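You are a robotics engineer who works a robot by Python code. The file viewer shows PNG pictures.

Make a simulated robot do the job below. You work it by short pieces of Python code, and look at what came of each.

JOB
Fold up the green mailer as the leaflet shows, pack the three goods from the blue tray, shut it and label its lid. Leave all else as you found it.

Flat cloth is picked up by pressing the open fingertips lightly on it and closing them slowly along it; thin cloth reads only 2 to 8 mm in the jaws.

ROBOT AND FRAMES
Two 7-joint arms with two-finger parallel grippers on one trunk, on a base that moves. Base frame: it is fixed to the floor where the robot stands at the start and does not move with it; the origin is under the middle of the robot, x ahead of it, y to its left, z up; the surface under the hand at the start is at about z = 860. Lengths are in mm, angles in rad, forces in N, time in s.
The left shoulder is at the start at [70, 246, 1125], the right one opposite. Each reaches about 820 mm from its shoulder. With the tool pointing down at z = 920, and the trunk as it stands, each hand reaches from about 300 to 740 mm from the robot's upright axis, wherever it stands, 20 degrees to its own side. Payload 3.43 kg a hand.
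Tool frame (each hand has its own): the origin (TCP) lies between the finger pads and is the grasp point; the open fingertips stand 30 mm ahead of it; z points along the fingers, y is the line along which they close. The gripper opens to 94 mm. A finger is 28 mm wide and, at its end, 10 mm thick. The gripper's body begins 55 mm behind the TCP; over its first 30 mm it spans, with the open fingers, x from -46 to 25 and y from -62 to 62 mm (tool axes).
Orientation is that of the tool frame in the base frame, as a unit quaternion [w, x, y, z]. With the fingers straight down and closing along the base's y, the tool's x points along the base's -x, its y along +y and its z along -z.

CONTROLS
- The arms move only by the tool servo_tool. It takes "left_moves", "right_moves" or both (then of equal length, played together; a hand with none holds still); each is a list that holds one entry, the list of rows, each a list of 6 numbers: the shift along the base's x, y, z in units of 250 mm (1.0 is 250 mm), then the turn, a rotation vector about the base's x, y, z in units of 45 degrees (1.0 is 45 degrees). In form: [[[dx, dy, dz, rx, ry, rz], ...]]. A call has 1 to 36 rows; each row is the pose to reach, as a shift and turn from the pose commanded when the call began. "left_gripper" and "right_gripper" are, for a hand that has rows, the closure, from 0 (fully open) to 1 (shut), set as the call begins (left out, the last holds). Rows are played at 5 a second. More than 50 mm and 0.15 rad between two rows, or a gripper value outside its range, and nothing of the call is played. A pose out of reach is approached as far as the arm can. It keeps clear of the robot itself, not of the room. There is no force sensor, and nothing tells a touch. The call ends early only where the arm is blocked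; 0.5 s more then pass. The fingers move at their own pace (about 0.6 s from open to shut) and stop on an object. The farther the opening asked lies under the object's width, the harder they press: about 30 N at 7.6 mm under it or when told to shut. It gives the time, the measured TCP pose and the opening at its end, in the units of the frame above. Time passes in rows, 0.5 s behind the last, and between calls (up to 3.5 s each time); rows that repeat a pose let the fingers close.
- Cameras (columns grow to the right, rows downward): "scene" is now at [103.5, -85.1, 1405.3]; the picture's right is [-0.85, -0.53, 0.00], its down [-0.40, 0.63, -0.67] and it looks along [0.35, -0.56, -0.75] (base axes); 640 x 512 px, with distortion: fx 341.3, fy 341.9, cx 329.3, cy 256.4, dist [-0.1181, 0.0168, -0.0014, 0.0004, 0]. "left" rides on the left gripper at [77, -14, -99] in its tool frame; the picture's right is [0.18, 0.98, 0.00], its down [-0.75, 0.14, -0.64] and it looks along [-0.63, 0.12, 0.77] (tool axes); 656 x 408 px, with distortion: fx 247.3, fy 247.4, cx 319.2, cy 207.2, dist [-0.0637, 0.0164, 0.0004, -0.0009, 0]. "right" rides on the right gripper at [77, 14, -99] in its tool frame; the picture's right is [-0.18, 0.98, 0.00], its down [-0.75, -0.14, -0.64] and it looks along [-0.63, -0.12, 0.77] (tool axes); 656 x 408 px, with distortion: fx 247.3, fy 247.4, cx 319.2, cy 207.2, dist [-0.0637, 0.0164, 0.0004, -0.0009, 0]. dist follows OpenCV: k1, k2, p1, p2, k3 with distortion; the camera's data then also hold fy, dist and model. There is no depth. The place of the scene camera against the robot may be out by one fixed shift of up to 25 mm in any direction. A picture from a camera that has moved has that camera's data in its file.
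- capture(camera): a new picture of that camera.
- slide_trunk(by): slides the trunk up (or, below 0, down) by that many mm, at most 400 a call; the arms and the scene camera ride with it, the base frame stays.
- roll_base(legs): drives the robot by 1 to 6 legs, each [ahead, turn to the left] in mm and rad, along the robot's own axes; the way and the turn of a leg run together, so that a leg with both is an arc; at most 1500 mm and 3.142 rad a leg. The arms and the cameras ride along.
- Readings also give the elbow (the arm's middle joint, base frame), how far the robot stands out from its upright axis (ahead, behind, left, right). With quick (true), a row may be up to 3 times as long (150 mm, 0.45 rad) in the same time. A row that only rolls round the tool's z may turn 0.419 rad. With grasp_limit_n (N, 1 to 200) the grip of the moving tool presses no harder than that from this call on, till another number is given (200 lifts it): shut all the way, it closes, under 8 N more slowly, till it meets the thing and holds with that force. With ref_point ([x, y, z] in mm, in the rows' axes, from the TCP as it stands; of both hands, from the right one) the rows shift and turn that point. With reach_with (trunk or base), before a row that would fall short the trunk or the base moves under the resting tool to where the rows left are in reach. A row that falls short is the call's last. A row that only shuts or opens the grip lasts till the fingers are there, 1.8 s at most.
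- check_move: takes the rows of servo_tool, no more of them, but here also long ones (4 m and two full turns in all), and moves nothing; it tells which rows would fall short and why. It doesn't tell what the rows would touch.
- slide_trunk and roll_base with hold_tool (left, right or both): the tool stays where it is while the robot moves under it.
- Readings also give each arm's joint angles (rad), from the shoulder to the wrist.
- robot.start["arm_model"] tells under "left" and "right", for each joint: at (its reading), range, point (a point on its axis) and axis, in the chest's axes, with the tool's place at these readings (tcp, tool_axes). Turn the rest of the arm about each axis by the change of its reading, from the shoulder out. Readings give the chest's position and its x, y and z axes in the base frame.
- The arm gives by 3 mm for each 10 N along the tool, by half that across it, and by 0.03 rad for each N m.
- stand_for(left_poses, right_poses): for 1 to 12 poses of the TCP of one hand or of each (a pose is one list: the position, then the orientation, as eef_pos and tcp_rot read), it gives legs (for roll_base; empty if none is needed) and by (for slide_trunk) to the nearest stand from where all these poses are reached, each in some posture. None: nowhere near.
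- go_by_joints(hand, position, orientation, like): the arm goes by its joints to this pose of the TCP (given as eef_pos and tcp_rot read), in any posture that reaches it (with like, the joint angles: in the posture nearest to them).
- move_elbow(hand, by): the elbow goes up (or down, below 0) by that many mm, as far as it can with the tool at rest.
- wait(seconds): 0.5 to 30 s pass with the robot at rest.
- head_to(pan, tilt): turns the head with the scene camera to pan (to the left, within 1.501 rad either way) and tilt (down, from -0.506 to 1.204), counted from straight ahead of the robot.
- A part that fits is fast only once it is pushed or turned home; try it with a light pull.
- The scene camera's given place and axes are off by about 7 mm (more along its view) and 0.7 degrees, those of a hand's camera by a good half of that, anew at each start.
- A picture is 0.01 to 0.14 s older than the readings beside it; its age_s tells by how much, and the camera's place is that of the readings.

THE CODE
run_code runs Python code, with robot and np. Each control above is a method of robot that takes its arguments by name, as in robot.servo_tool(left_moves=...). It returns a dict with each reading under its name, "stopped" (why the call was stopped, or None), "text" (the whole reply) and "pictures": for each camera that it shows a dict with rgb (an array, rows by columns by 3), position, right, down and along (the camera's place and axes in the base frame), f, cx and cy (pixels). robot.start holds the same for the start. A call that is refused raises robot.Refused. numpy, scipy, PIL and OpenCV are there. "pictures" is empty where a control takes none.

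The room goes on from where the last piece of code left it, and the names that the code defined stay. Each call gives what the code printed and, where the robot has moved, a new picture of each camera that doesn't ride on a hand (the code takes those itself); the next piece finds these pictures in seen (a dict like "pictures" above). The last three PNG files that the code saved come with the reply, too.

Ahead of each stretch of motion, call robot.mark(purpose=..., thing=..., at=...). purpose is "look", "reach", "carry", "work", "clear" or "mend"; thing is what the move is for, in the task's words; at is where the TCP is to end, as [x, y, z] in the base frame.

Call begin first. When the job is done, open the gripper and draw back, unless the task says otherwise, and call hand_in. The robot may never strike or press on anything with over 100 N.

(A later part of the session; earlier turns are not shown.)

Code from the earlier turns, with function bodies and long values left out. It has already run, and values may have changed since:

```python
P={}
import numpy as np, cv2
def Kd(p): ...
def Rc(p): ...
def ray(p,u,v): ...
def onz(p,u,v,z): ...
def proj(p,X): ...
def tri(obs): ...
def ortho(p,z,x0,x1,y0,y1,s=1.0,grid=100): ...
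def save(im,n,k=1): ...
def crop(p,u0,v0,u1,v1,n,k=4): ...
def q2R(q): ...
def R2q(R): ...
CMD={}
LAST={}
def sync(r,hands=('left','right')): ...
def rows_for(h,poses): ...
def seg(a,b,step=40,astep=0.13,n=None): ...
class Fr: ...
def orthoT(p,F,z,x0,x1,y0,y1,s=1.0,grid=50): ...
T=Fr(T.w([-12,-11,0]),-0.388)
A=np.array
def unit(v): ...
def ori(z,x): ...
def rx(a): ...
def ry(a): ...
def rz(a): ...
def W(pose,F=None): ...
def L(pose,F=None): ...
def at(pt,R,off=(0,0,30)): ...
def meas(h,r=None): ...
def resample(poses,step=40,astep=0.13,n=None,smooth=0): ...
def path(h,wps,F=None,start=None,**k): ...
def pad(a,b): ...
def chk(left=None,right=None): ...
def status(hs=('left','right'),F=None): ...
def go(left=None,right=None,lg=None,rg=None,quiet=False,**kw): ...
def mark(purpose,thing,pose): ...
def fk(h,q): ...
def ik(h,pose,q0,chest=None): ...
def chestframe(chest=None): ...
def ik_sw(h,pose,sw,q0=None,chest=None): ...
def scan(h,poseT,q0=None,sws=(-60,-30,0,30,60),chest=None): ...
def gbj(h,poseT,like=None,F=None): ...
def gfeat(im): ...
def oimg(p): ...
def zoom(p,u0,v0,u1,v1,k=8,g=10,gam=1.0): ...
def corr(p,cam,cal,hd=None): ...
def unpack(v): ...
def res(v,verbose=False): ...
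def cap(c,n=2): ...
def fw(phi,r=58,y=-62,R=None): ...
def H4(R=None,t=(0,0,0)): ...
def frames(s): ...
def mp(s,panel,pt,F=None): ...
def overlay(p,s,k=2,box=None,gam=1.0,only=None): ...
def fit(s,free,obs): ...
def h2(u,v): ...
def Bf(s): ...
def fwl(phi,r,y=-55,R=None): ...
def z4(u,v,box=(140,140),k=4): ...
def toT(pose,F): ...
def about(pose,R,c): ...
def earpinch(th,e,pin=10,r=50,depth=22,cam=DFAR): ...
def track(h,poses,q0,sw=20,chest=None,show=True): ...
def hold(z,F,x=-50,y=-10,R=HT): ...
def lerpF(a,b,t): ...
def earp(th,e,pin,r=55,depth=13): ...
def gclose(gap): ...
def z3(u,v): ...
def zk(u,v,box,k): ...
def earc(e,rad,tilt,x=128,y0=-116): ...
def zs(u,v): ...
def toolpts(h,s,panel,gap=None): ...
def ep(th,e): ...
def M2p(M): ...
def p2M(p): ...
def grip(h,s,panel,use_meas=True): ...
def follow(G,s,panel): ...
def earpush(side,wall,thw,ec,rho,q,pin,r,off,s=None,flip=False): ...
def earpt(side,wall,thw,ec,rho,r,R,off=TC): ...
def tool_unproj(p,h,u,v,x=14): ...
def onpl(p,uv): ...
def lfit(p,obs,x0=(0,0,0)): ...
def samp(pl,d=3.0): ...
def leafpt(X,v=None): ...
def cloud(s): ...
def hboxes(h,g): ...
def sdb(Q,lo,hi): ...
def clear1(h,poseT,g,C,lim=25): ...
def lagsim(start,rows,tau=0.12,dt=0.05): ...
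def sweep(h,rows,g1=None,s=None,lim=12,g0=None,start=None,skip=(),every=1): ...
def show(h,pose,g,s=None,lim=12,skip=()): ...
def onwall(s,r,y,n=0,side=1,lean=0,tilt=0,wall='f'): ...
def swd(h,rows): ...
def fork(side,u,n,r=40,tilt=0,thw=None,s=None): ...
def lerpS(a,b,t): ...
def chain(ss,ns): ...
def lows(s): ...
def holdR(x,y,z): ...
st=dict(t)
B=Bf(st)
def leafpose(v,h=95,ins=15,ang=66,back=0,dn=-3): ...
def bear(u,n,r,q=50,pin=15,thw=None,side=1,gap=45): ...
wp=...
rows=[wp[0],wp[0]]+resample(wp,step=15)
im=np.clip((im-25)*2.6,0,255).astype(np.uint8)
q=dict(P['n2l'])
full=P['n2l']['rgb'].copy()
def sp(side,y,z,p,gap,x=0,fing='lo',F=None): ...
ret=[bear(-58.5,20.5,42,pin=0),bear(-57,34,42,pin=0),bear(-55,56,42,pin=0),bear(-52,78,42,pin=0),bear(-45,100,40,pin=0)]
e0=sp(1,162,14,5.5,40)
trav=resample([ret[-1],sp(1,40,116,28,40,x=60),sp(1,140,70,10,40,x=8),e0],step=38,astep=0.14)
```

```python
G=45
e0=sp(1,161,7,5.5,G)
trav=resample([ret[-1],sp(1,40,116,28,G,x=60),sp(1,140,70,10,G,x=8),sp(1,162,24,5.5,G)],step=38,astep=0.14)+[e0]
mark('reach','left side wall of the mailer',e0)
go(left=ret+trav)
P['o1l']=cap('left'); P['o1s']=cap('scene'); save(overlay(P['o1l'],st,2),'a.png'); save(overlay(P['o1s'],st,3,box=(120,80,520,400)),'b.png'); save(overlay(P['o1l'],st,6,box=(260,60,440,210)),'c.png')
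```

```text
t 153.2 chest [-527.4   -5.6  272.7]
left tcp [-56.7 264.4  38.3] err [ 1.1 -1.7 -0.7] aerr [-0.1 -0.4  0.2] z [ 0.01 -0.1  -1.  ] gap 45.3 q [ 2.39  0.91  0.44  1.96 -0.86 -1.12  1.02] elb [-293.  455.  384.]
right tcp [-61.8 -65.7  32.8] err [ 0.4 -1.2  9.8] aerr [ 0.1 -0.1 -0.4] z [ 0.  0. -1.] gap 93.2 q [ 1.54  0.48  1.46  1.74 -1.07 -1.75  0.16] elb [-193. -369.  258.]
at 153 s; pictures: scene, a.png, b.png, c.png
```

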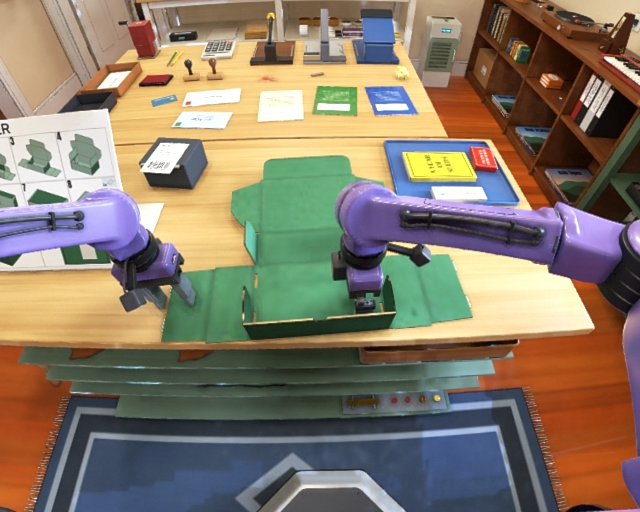

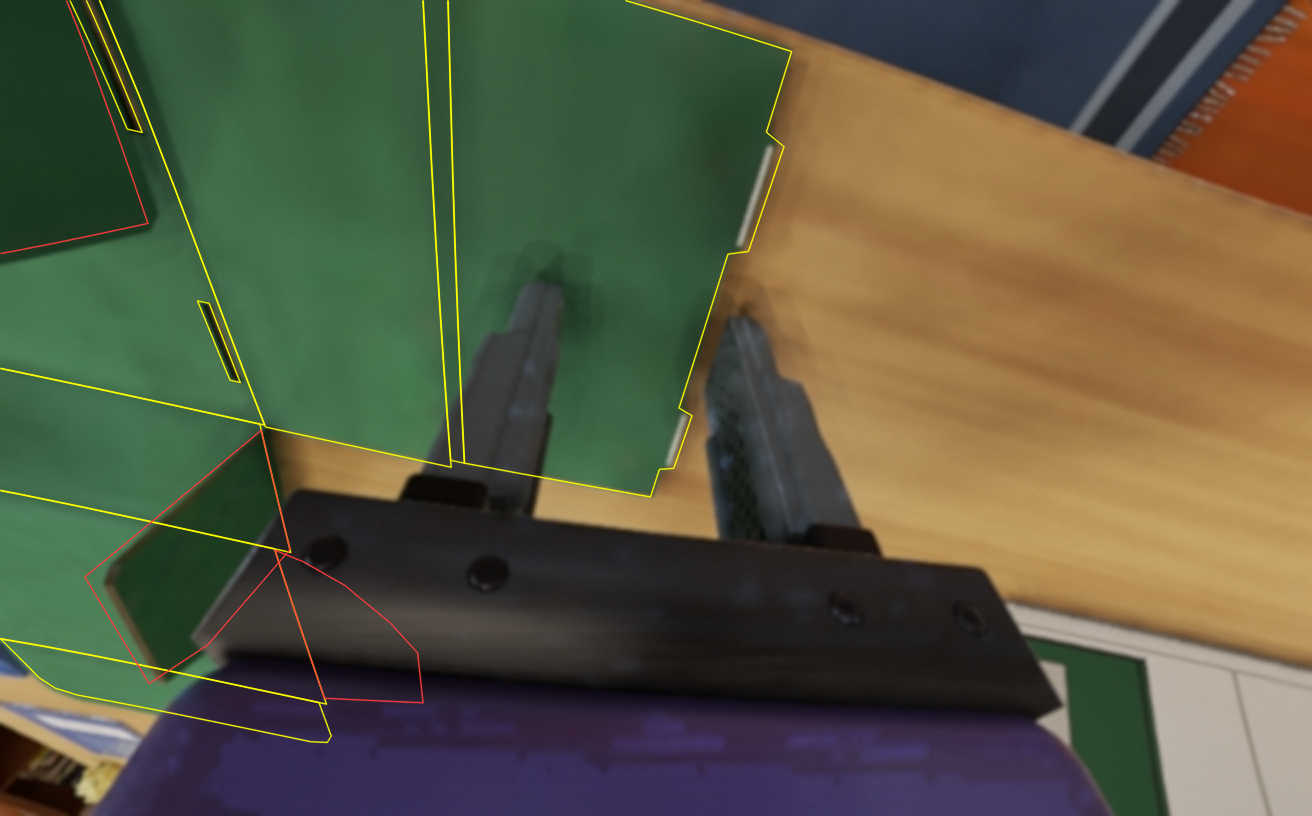

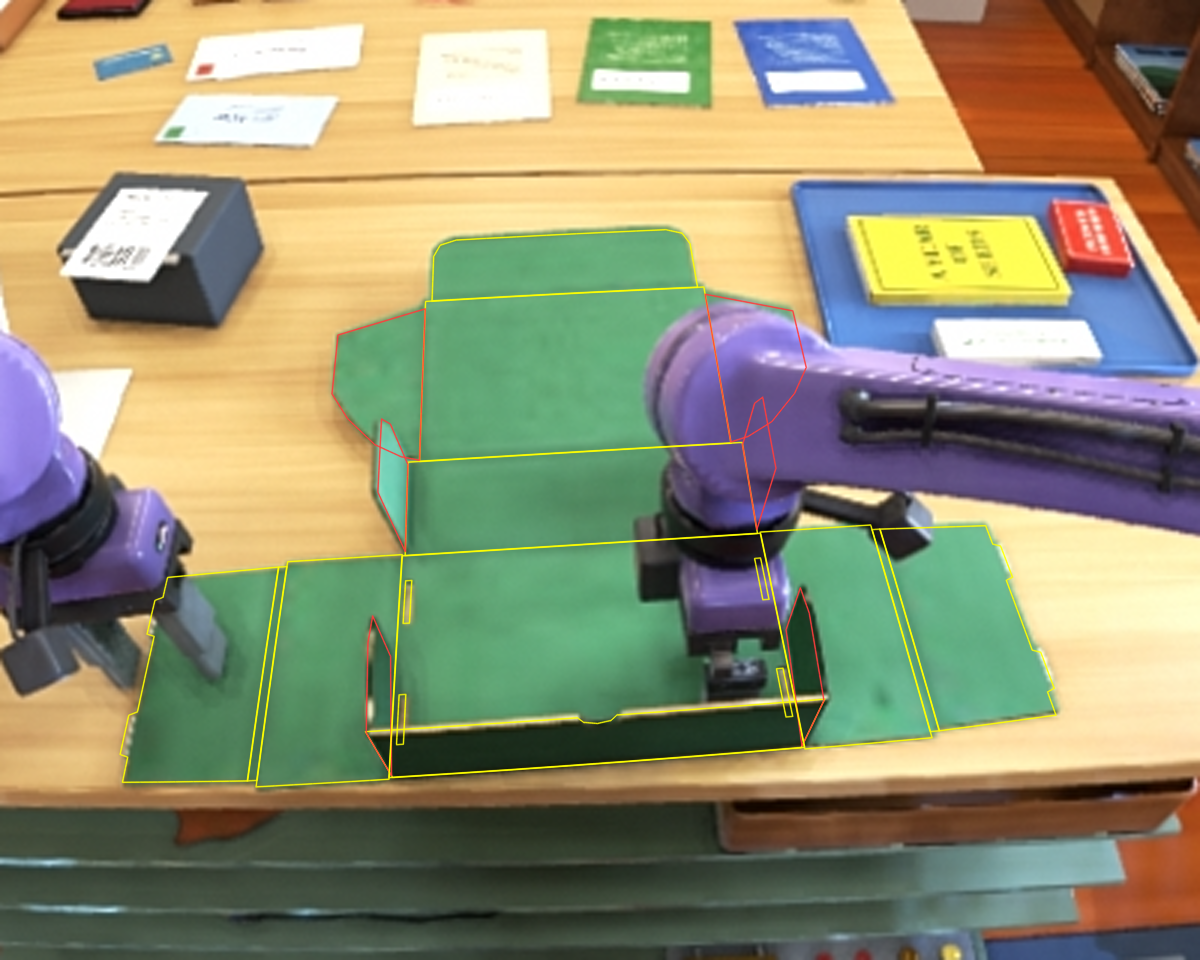

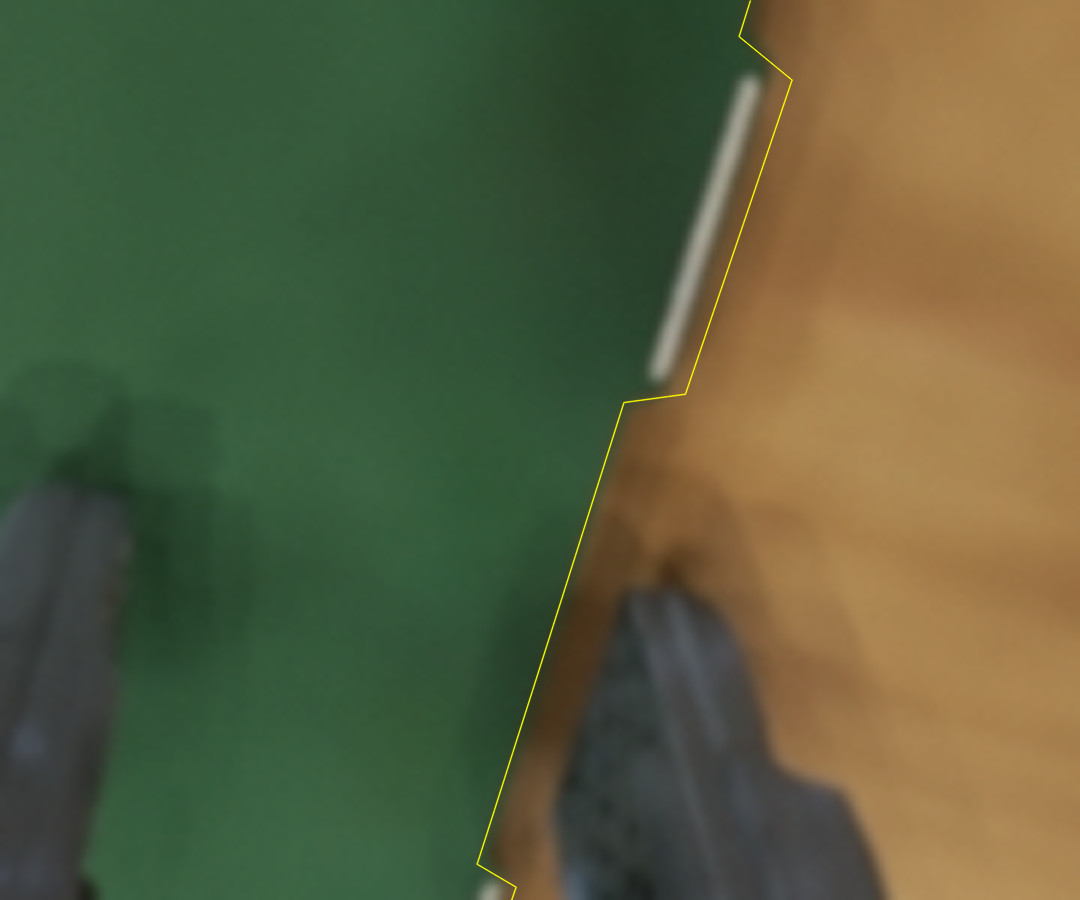

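```python
def pol(rho,ph): return (rho*np.cos(np.radians(ph)),2.5+rho*np.sin(np.radians(ph)))
rows=[sp(1,160,-0.8,5.5,G),sp(1,160,-0.8,5.5,G),sp(1,152.3,-0.8,5.5,G),sp(1,152.3,-0.8,5.5,G)]+[sp(1,*pol(152.4,a),p,G) for a,p in ((1,6),(5,8),(10,12),(15,17),(20,22),(25,27))]
mark('work','left side wall of the mailer',rows[-1])
go(left=rows)
P['o2l']=cap('left'); P['o2s']=cap('scene'); t=dict(st,sl=26); save(overlay(P['o2l'],t,2),'a.png'); save(overlay(P['o2s'],t,3,box=(120,80,520,400)),'b.png')
```

```text
t 155.7 chest [-526.5   -6.8  274.6]
left tcp [-57.  256.2 102.4] err [ 0.3 -0.1 -1.5] aerr [-0.1 -0.2  0.2] z [ 0.02 -0.45 -0.89] gap 45.3 q [ 2.46  1.2   0.53  1.94 -0.58 -1.24  0.81] elb [-344.  499.  344.]
right tcp [-61.8 -65.7  32.8] err [ 0.4 -1.2  9.8] aerr [ 0.1 -0.1 -0.3] z [ 0.  0. -1.] gap 93.2 q [ 1.54  0.48  1.46  1.74 -1.08 -1.74  0.16] elb [-195. -370.  259.]
at 156 s; pictures: scene, a.png, b.png
```

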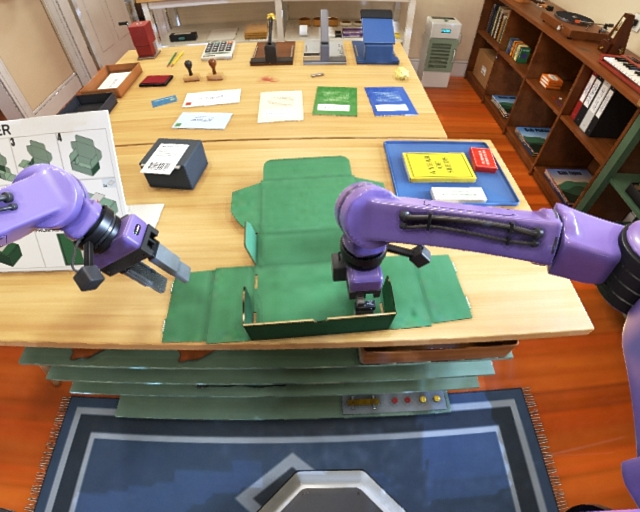

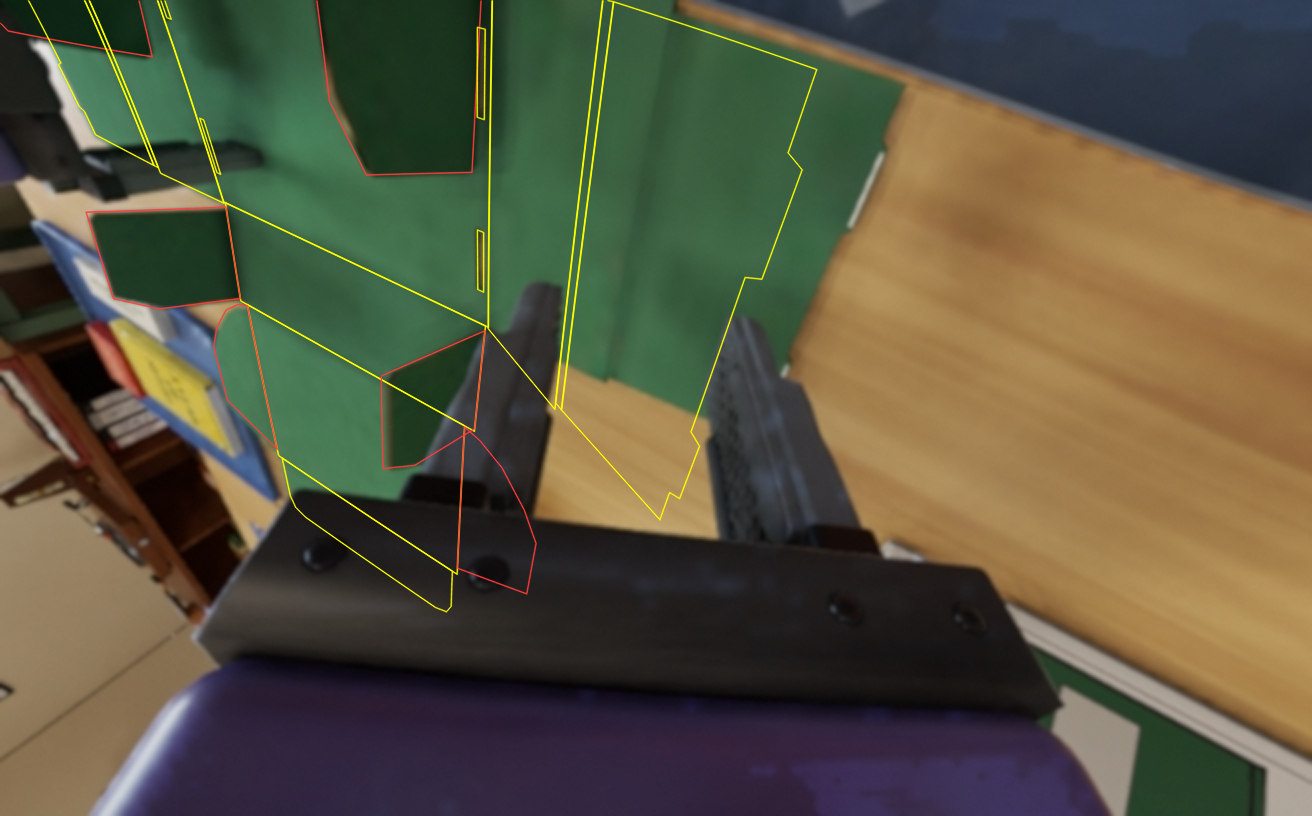

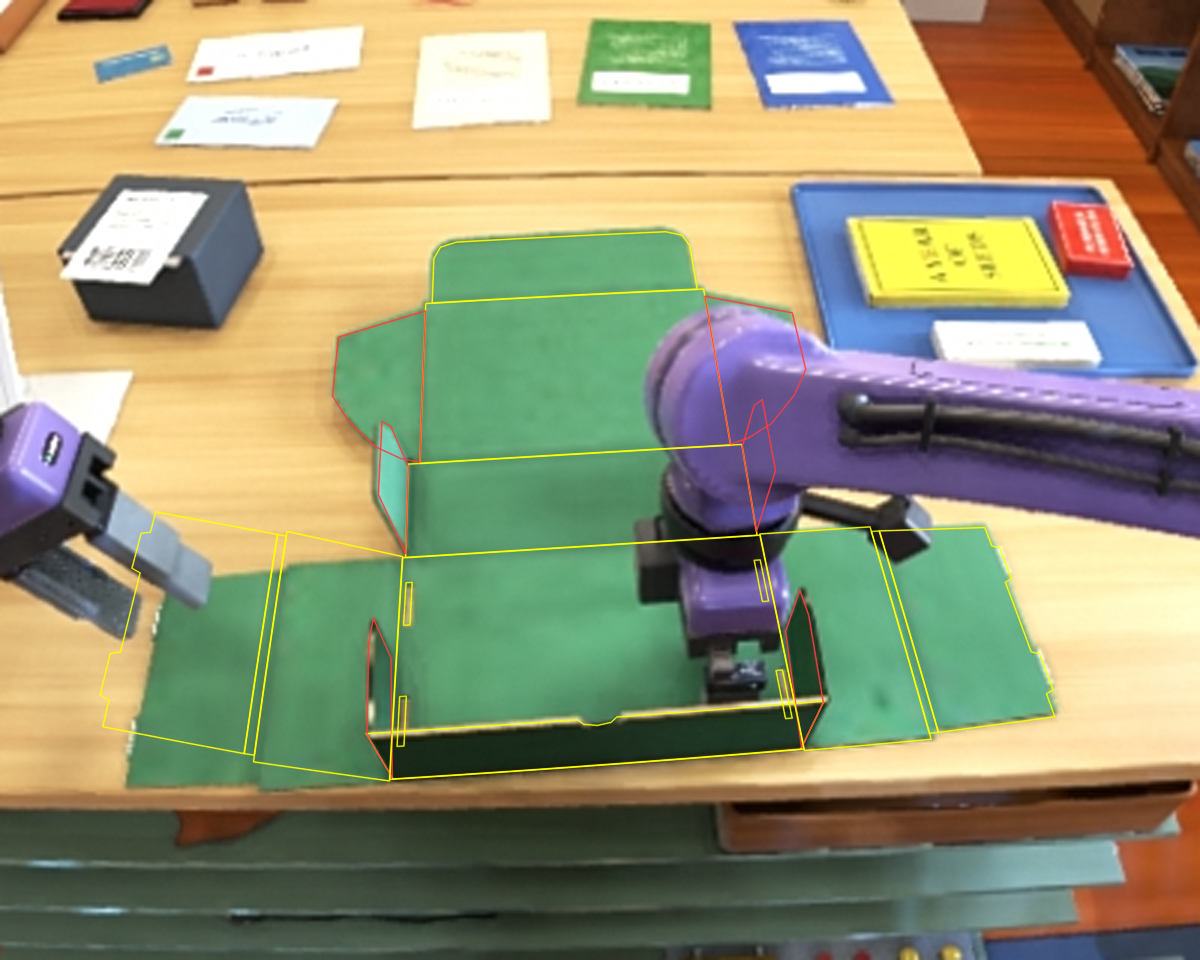

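```python
P['o2r']=cap('right')
l_=P['o2l']; r_=P['o2r']
save(overlay(l_,st,4,box=(200,0,500,230)),'a.png'); save(overlay(r_,st,2),'b.png'); save(overlay(P['o2s'],st,8,box=(150,260,260,360)),'c.png')
```

```text
at 156 s; pictures: a.png, b.png, c.png
```

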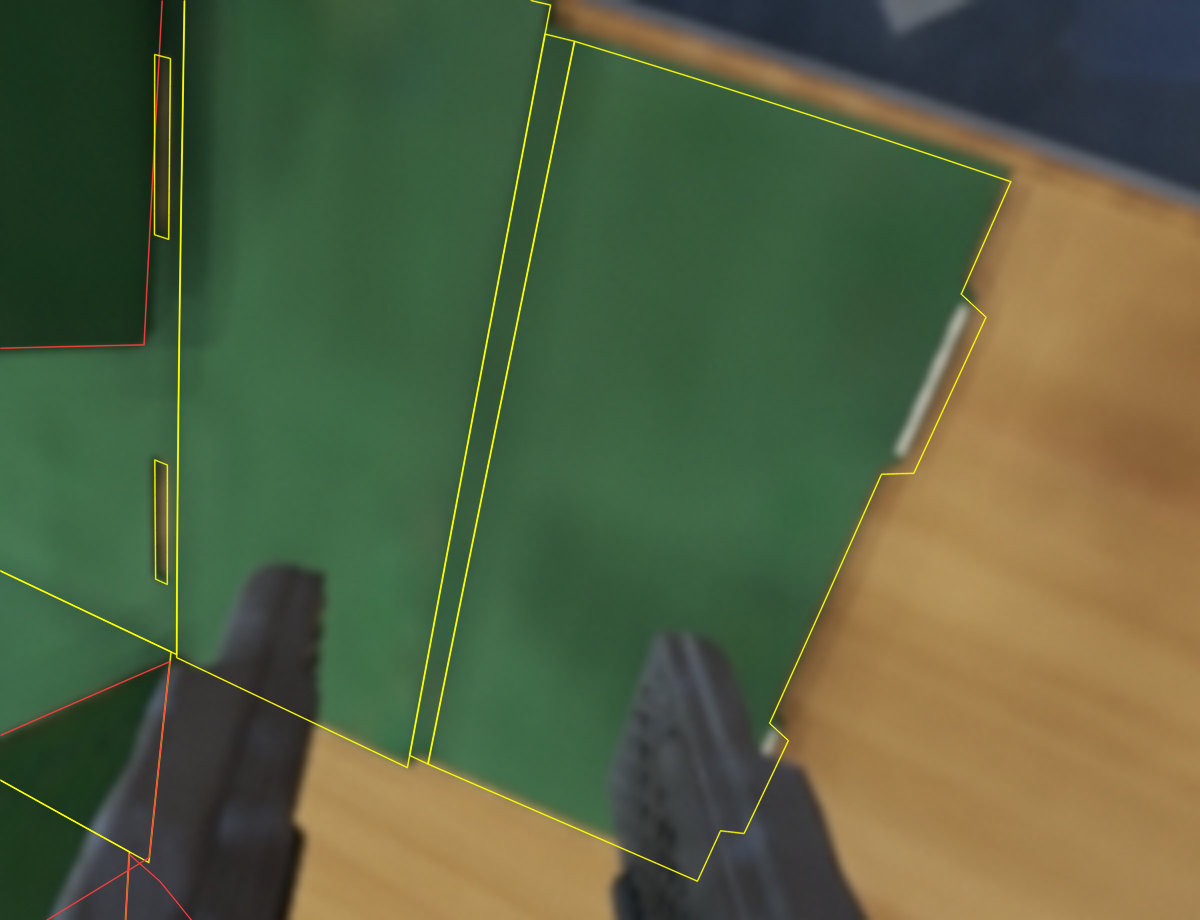

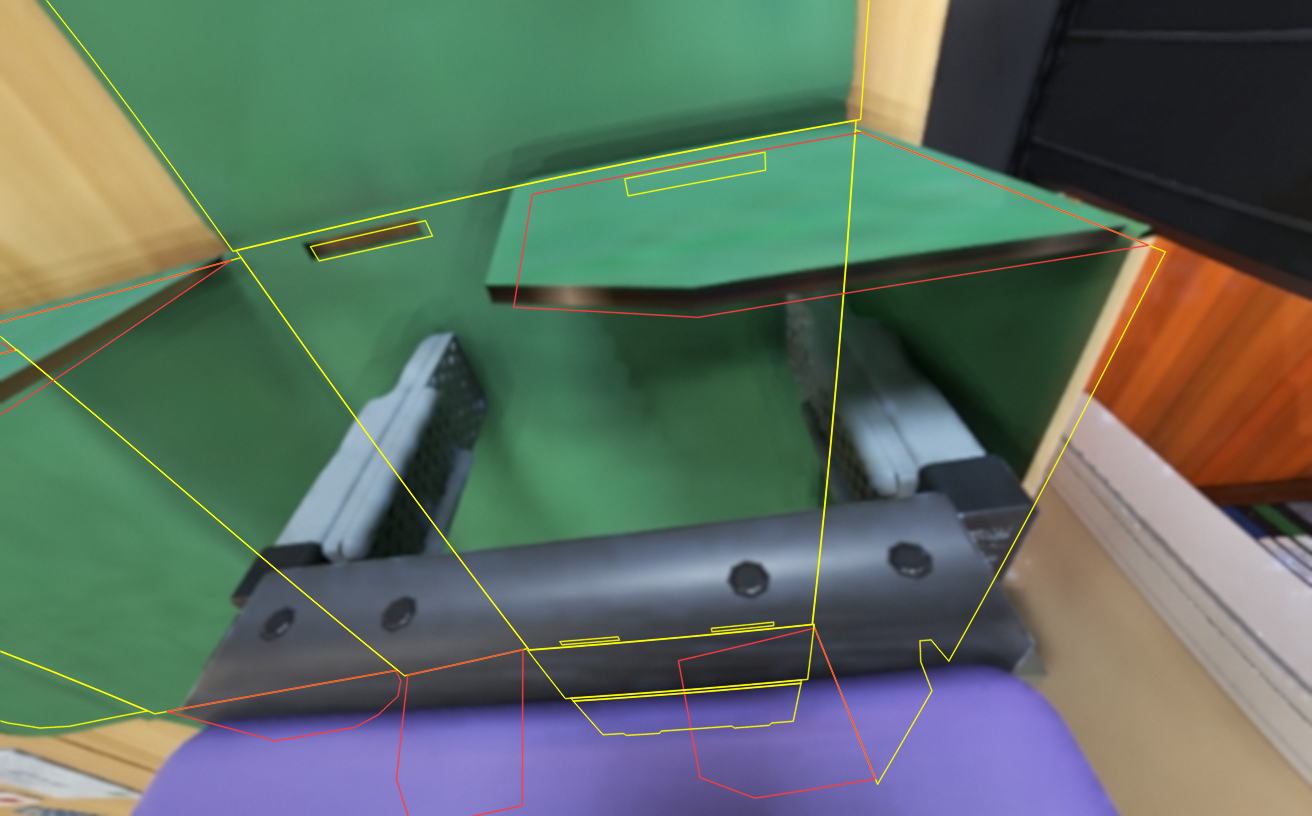

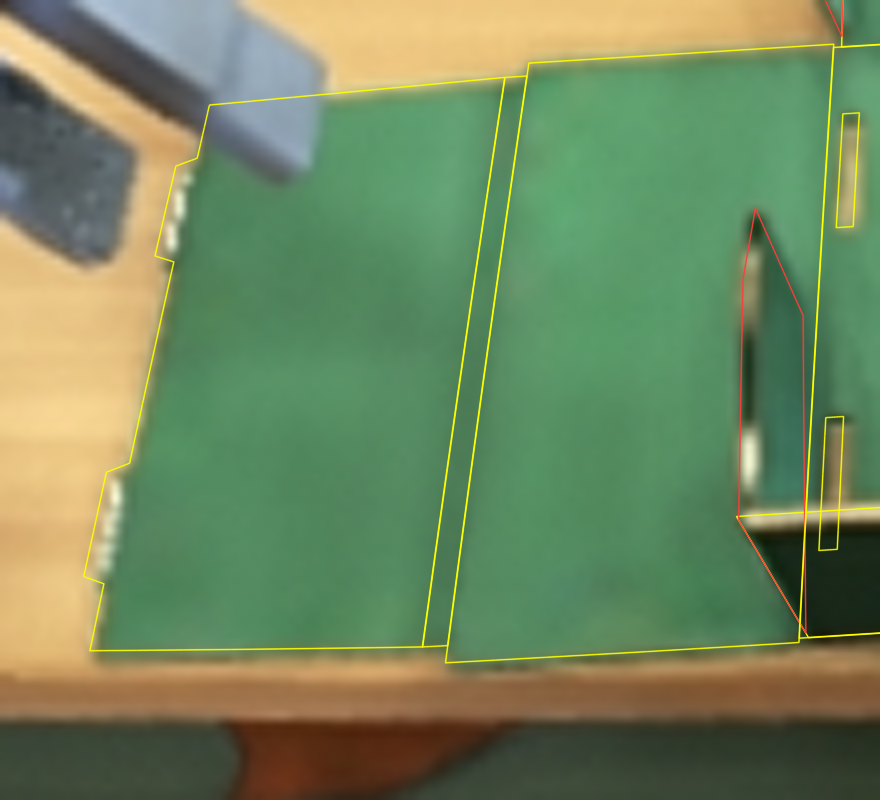

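```python
st.update(x=-46.9,y=5.3,yaw=2.7,ebl=85); B=Bf(st)
rows=resample([CMD['left'],sp(1,158,30,10,G),sp(1,161,8,4.5,G)],step=30)+[sp(1,160,-0.5,4.5,G),sp(1,160,-0.5,4.5,G),sp(1,155,-0.5,4.5,G),sp(1,150.5,-0.5,4.5,G)]
mark('mend','left side wall of the mailer',rows[-1])
go(left=rows)
def tipB(h,side,gap=None,fing='lo'):
    m=L(meas(h),B); g=LAST[h+'_finger_gap'] if gap is None else gap; q=m[0]+m[1].apply([0,side*(1 if fing=='lo' else -1)*g/2,30]); return A([q[0],side*q[1]-119,q[2]]).round(1)
print(tipB('left',1),tipB('left',1,fing='up'))
P['o3l']=cap('left'); save(overlay(P['o3l'],st,8,box=(310,90,430,230)),'c.png'); save(zoom(P['o3l'],330,120,410,220,k=10,g=0,gam=0.7),'a.png')
```

```text
t 157.7 chest [-529.    -4.6  273.2]
left tcp [-57.6 258.3  32.9] err [1.1 3.9 1.7] aerr [ 0.6 -0.3 -0.2] z [ 0.01 -0.07 -1.  ] gap 46.9 q [ 2.36  0.87  0.45  1.97 -0.89 -1.11  1.07] elb [-283.  450.  392.]
right tcp [-61.8 -65.7  32.8] err [ 0.4 -1.2  9.8] aerr [ 0.  -0.  -0.3] z [ 0.  0. -1.] gap 93.2 q [ 1.54  0.48  1.46  1.74 -1.08 -1.75  0.16] elb [-194. -370.  256.]
[  1.5 155.6   1.4] [  1.4 108.8   4.6]
at 158 s; pictures: scene, c.png, a.png
```

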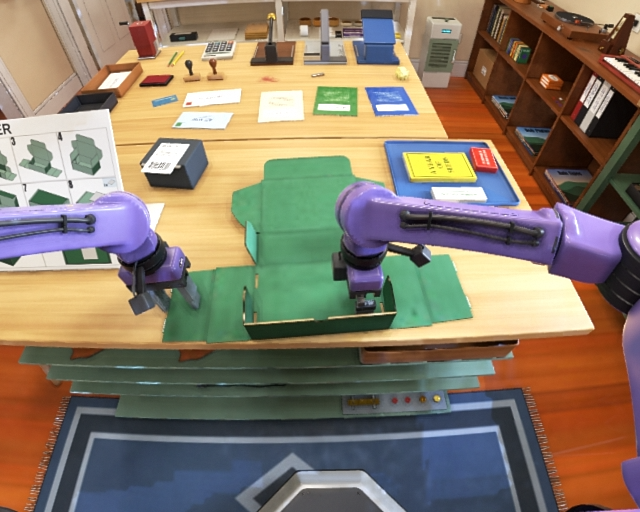

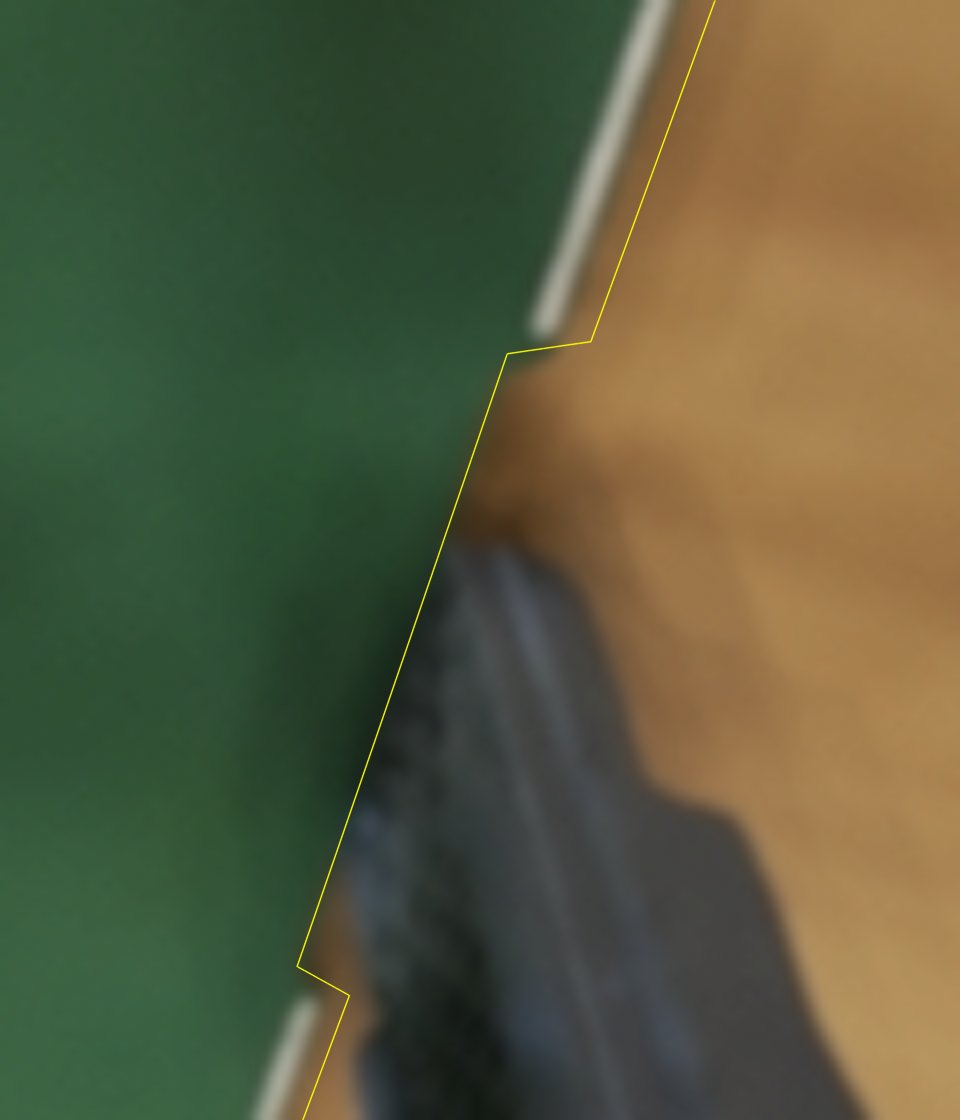

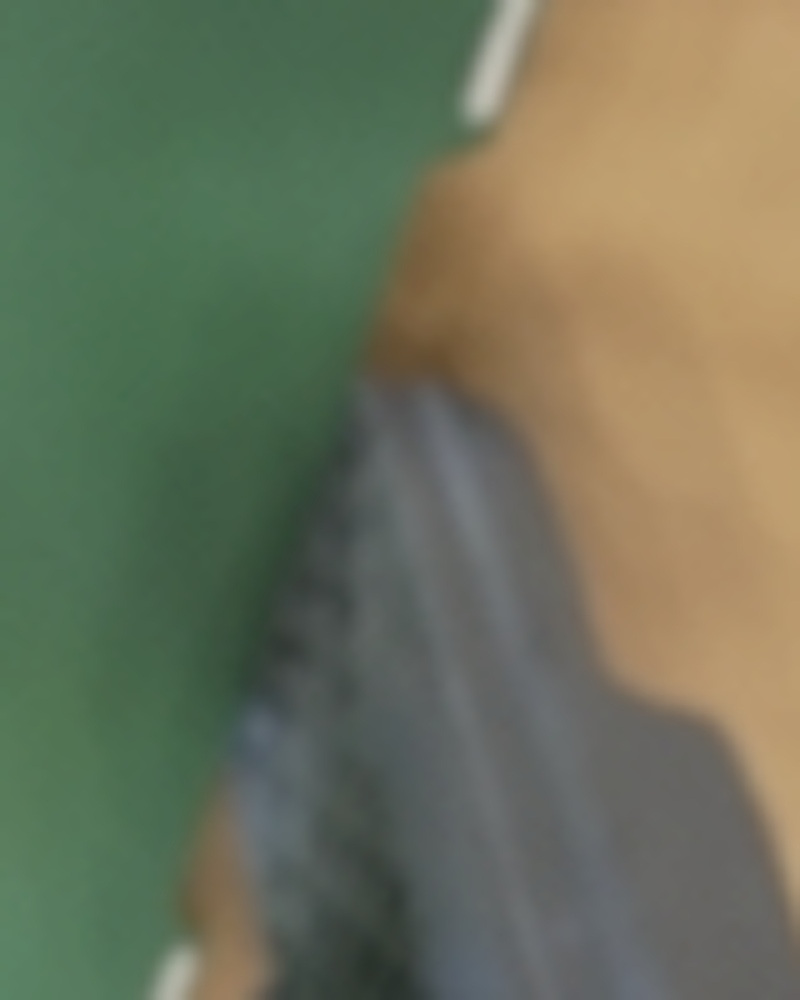

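```python
rows=[sp(1,*pol(150.6,a),p,G) for a,p in ((0.5,4.5),(3,5),(6,6))]
go(left=rows)
print(tipB('left',1),tipB('left',1,fing='up'))
P['o4l']=cap('left'); t=dict(st,sl=6.5); save(overlay(P['o4l'],t,4,box=(200,0,500,260)),'c.png')
```

```text
t 158.8 chest [-527.4   -3.8  273. ]
left tcp [-58.3 258.9  48.4] err [ 0.3  4.3 -2. ] aerr [ 0.7 -0.4 -0.2] z [ 0.01 -0.09 -1.  ] gap 46.9 q [ 2.4   0.92  0.47  1.98 -0.86 -1.16  1.07] elb [-295.  455.  386.]
right tcp [-61.8 -65.7  32.8] err [ 0.4 -1.2  9.8] aerr [ 0.  -0.  -0.3] z [ 0.  0. -1.] gap 93.2 q [ 1.54  0.48  1.46  1.75 -1.08 -1.75  0.16] elb [-193. -373.  259.]
[  0.8 155.4  16.4] [  0.7 108.7  20.7]
at 159 s; pictures: scene, c.png
```

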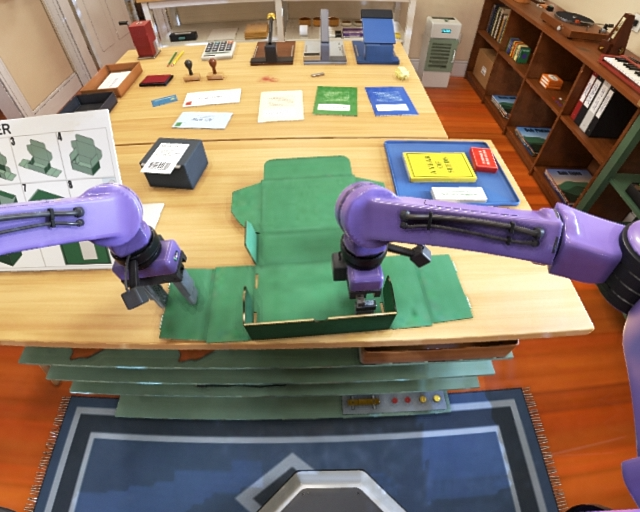

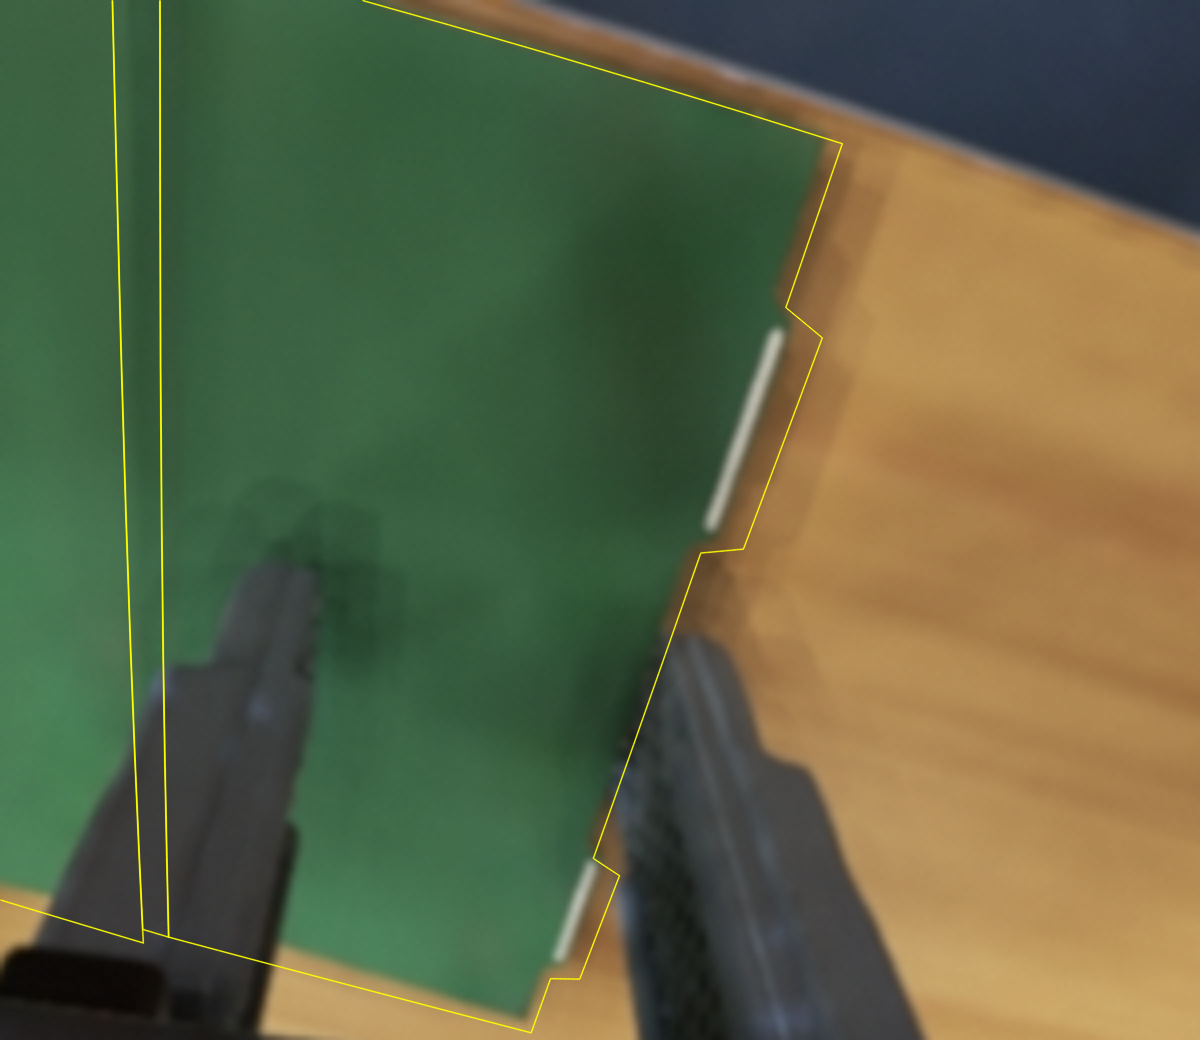

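```python
rows=[sp(1,*pol(150.8,a),p,G) for a,p in ((10,8),(15,11),(21,15),(27,20))]
mark('work','left side wall of the mailer',rows[-1])
go(left=rows)
print(tipB('left',1),tipB('left',1,fing='up'))
P['o5l']=cap('left'); P['o5s']=cap('scene'); t=dict(st,sl=26.5); save(overlay(P['o5l'],t,2),'c.png'); save(overlay(P['o5s'],t,6,box=(120,200,300,360)),'a.png')
```

```text
t 160.2 chest [-527.6   -6.   272.5]
left tcp [-58.1 246.4 107.7] err [ 0.2 -1.1  0.9] aerr [-0.  -0.4 -0. ] z [ 0.02 -0.34 -0.94] gap 45.3 q [ 2.51  1.1   0.51  1.98 -0.63 -1.24  0.92] elb [-333.  486.  369.]
right tcp [-61.8 -65.7  32.8] err [ 0.4 -1.2  9.8] aerr [ 0.1 -0.1 -0.3] z [ 0.  0. -1.] gap 93.2 q [ 1.54  0.48  1.46  1.74 -1.08 -1.75  0.16] elb [-192. -372.  255.]
[  0.4 133.4  71.8] [ 0.3 90.8 87.3]
at 160 s; pictures: scene, c.png, a.png
```

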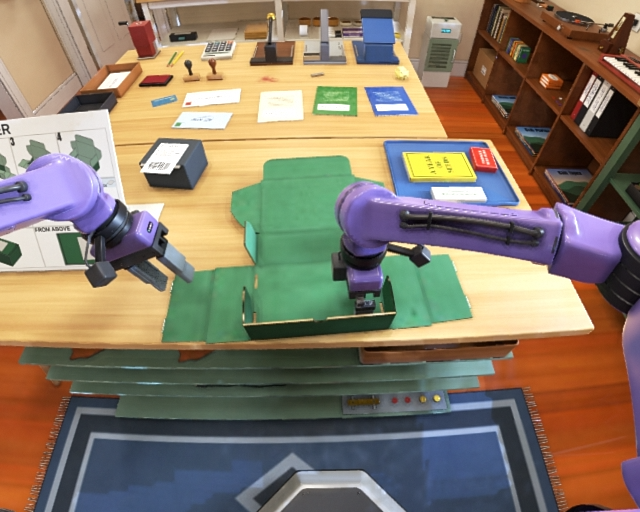

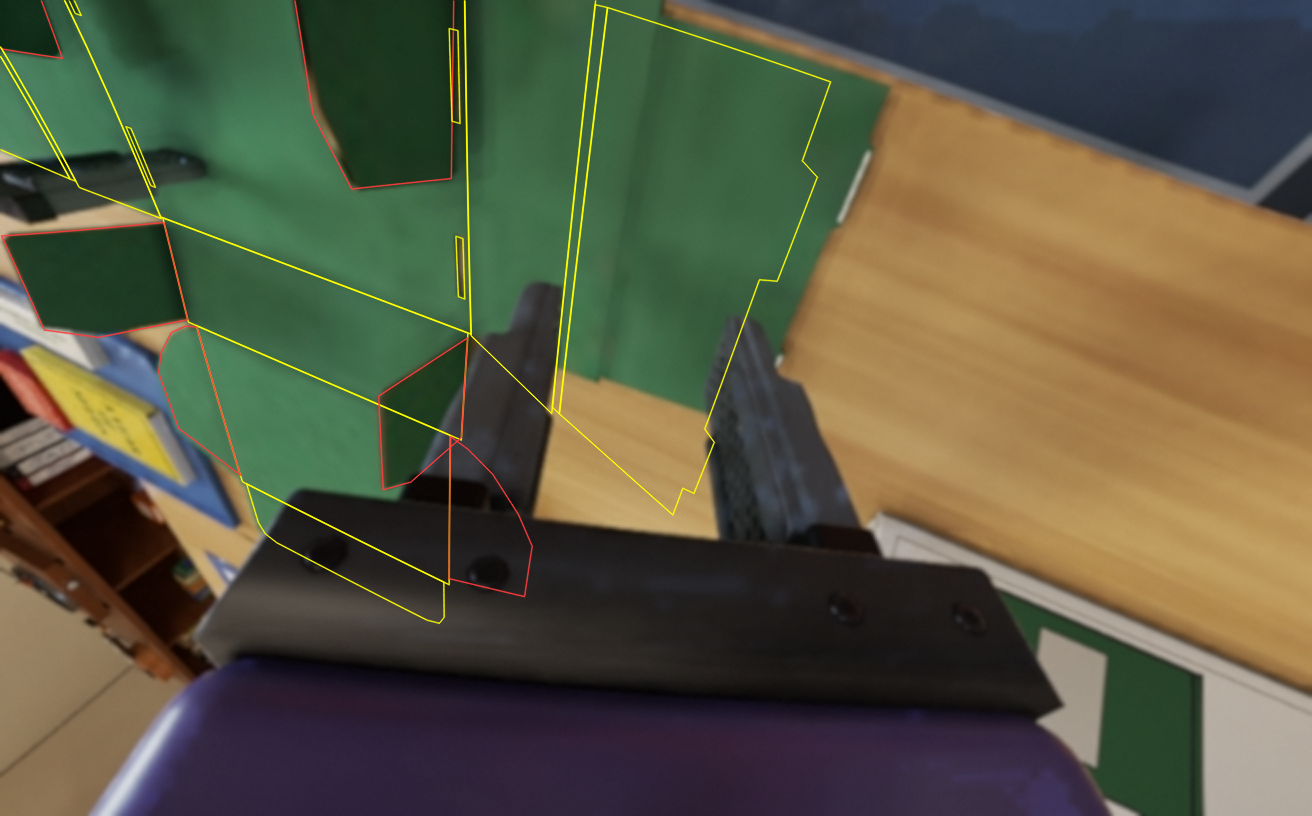

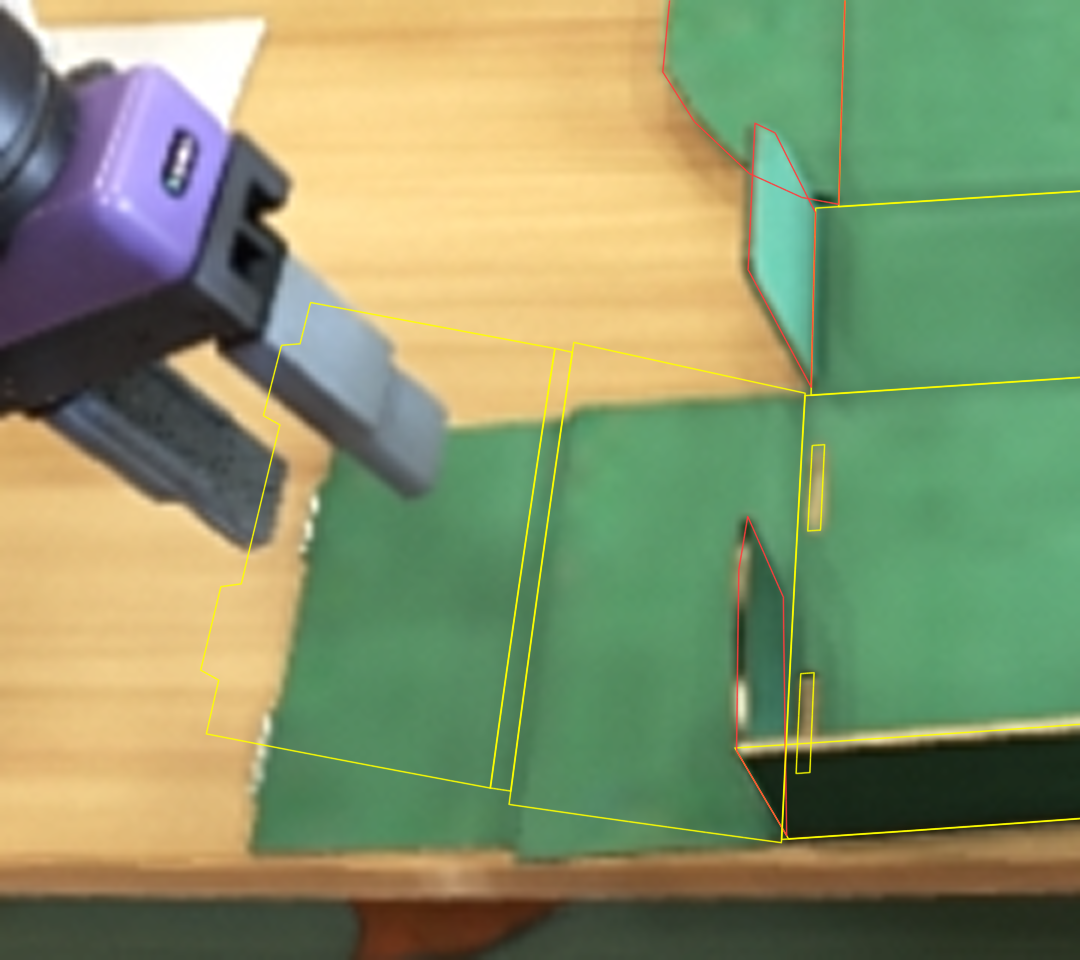

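```python
def chainpt(s,i,d=74,n=0):
    "point d along the inner flap, n to its outer side, as (y outside the crease, z)"
    a=np.radians([s,s+i/2,s+i]); y=76*np.cos(a[0])+5.5*np.cos(a[1])+d*np.cos(a[2])+n*np.sin(a[2]); z=2.5+76*np.sin(a[0])+5.5*np.sin(a[1])+d*np.sin(a[2])-n*np.cos(a[2])
    return y,z
rows=resample([CMD['left'],sp(1,158,30,10,G),sp(1,161,8,4.5,G)],step=30)+[sp(1,160,-0.5,4.5,G),sp(1,160,-0.5,4.5,G),sp(1,155,-0.5,4.5,G),sp(1,150.3,-0.5,4.5,G),sp(1,150.3,-0.5,4.5,G)]
lift=[sp(1,*chainpt(0,i,68.3,n),p,G) for i,p,n in ((3,5,1.5),(9,7,0.5),(16,11,0),(23,17,0),(30,24,0),(36,32,0),(42,40,0),(47,48,0),(52,56,0),(56,64,0),(60,72,0))]
chk(left=rows+lift); sweep('left',lift,G,start=rows[-1],skip=('il','gl','sl'),lim=25)
mark('mend','left side wall of the mailer',lift[-1])
go(left=rows+lift[:7])
print(tipB('left',1),chainpt(0,42))
P['o6l']=cap('left'); P['o6s']=cap('scene'); t=dict(st,il=42); save(overlay(P['o6l'],t,2),'c.png'); save(overlay(P['o6s'],t,6,box=(120,200,300,360)),'a.png')
```

```text
every row is in reach
left 11 rows: f+/table -1.2[0.2], f-/table 3.2[0.2]
t 163.8 chest [-529.9   -4.9  271.9]
left tcp [-58.8 260.   89.7] err [0.  2.  2.1] aerr [ 0.8 -0.4 -0.1] z [ 0.03 -0.63 -0.78] gap 45.7 q [ 2.38  1.32  0.56  1.9  -0.45 -1.2   0.6 ] elb [-356.  511.  312.]
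right tcp [-61.8 -65.8  32.8] err [ 0.4 -1.3  9.8] aerr [-0.2 -0.1 -0.4] z [ 0. -0. -1.] gap 93.2 q [ 1.54  0.48  1.46  1.74 -1.07 -1.75  0.16] elb [-192. -369.  257.]
[  0.4 134.7  52. ] (np.float64(136.12740943106178), np.float64(53.986688593054666))
at 164 s; pictures: scene, c.png, a.png
```

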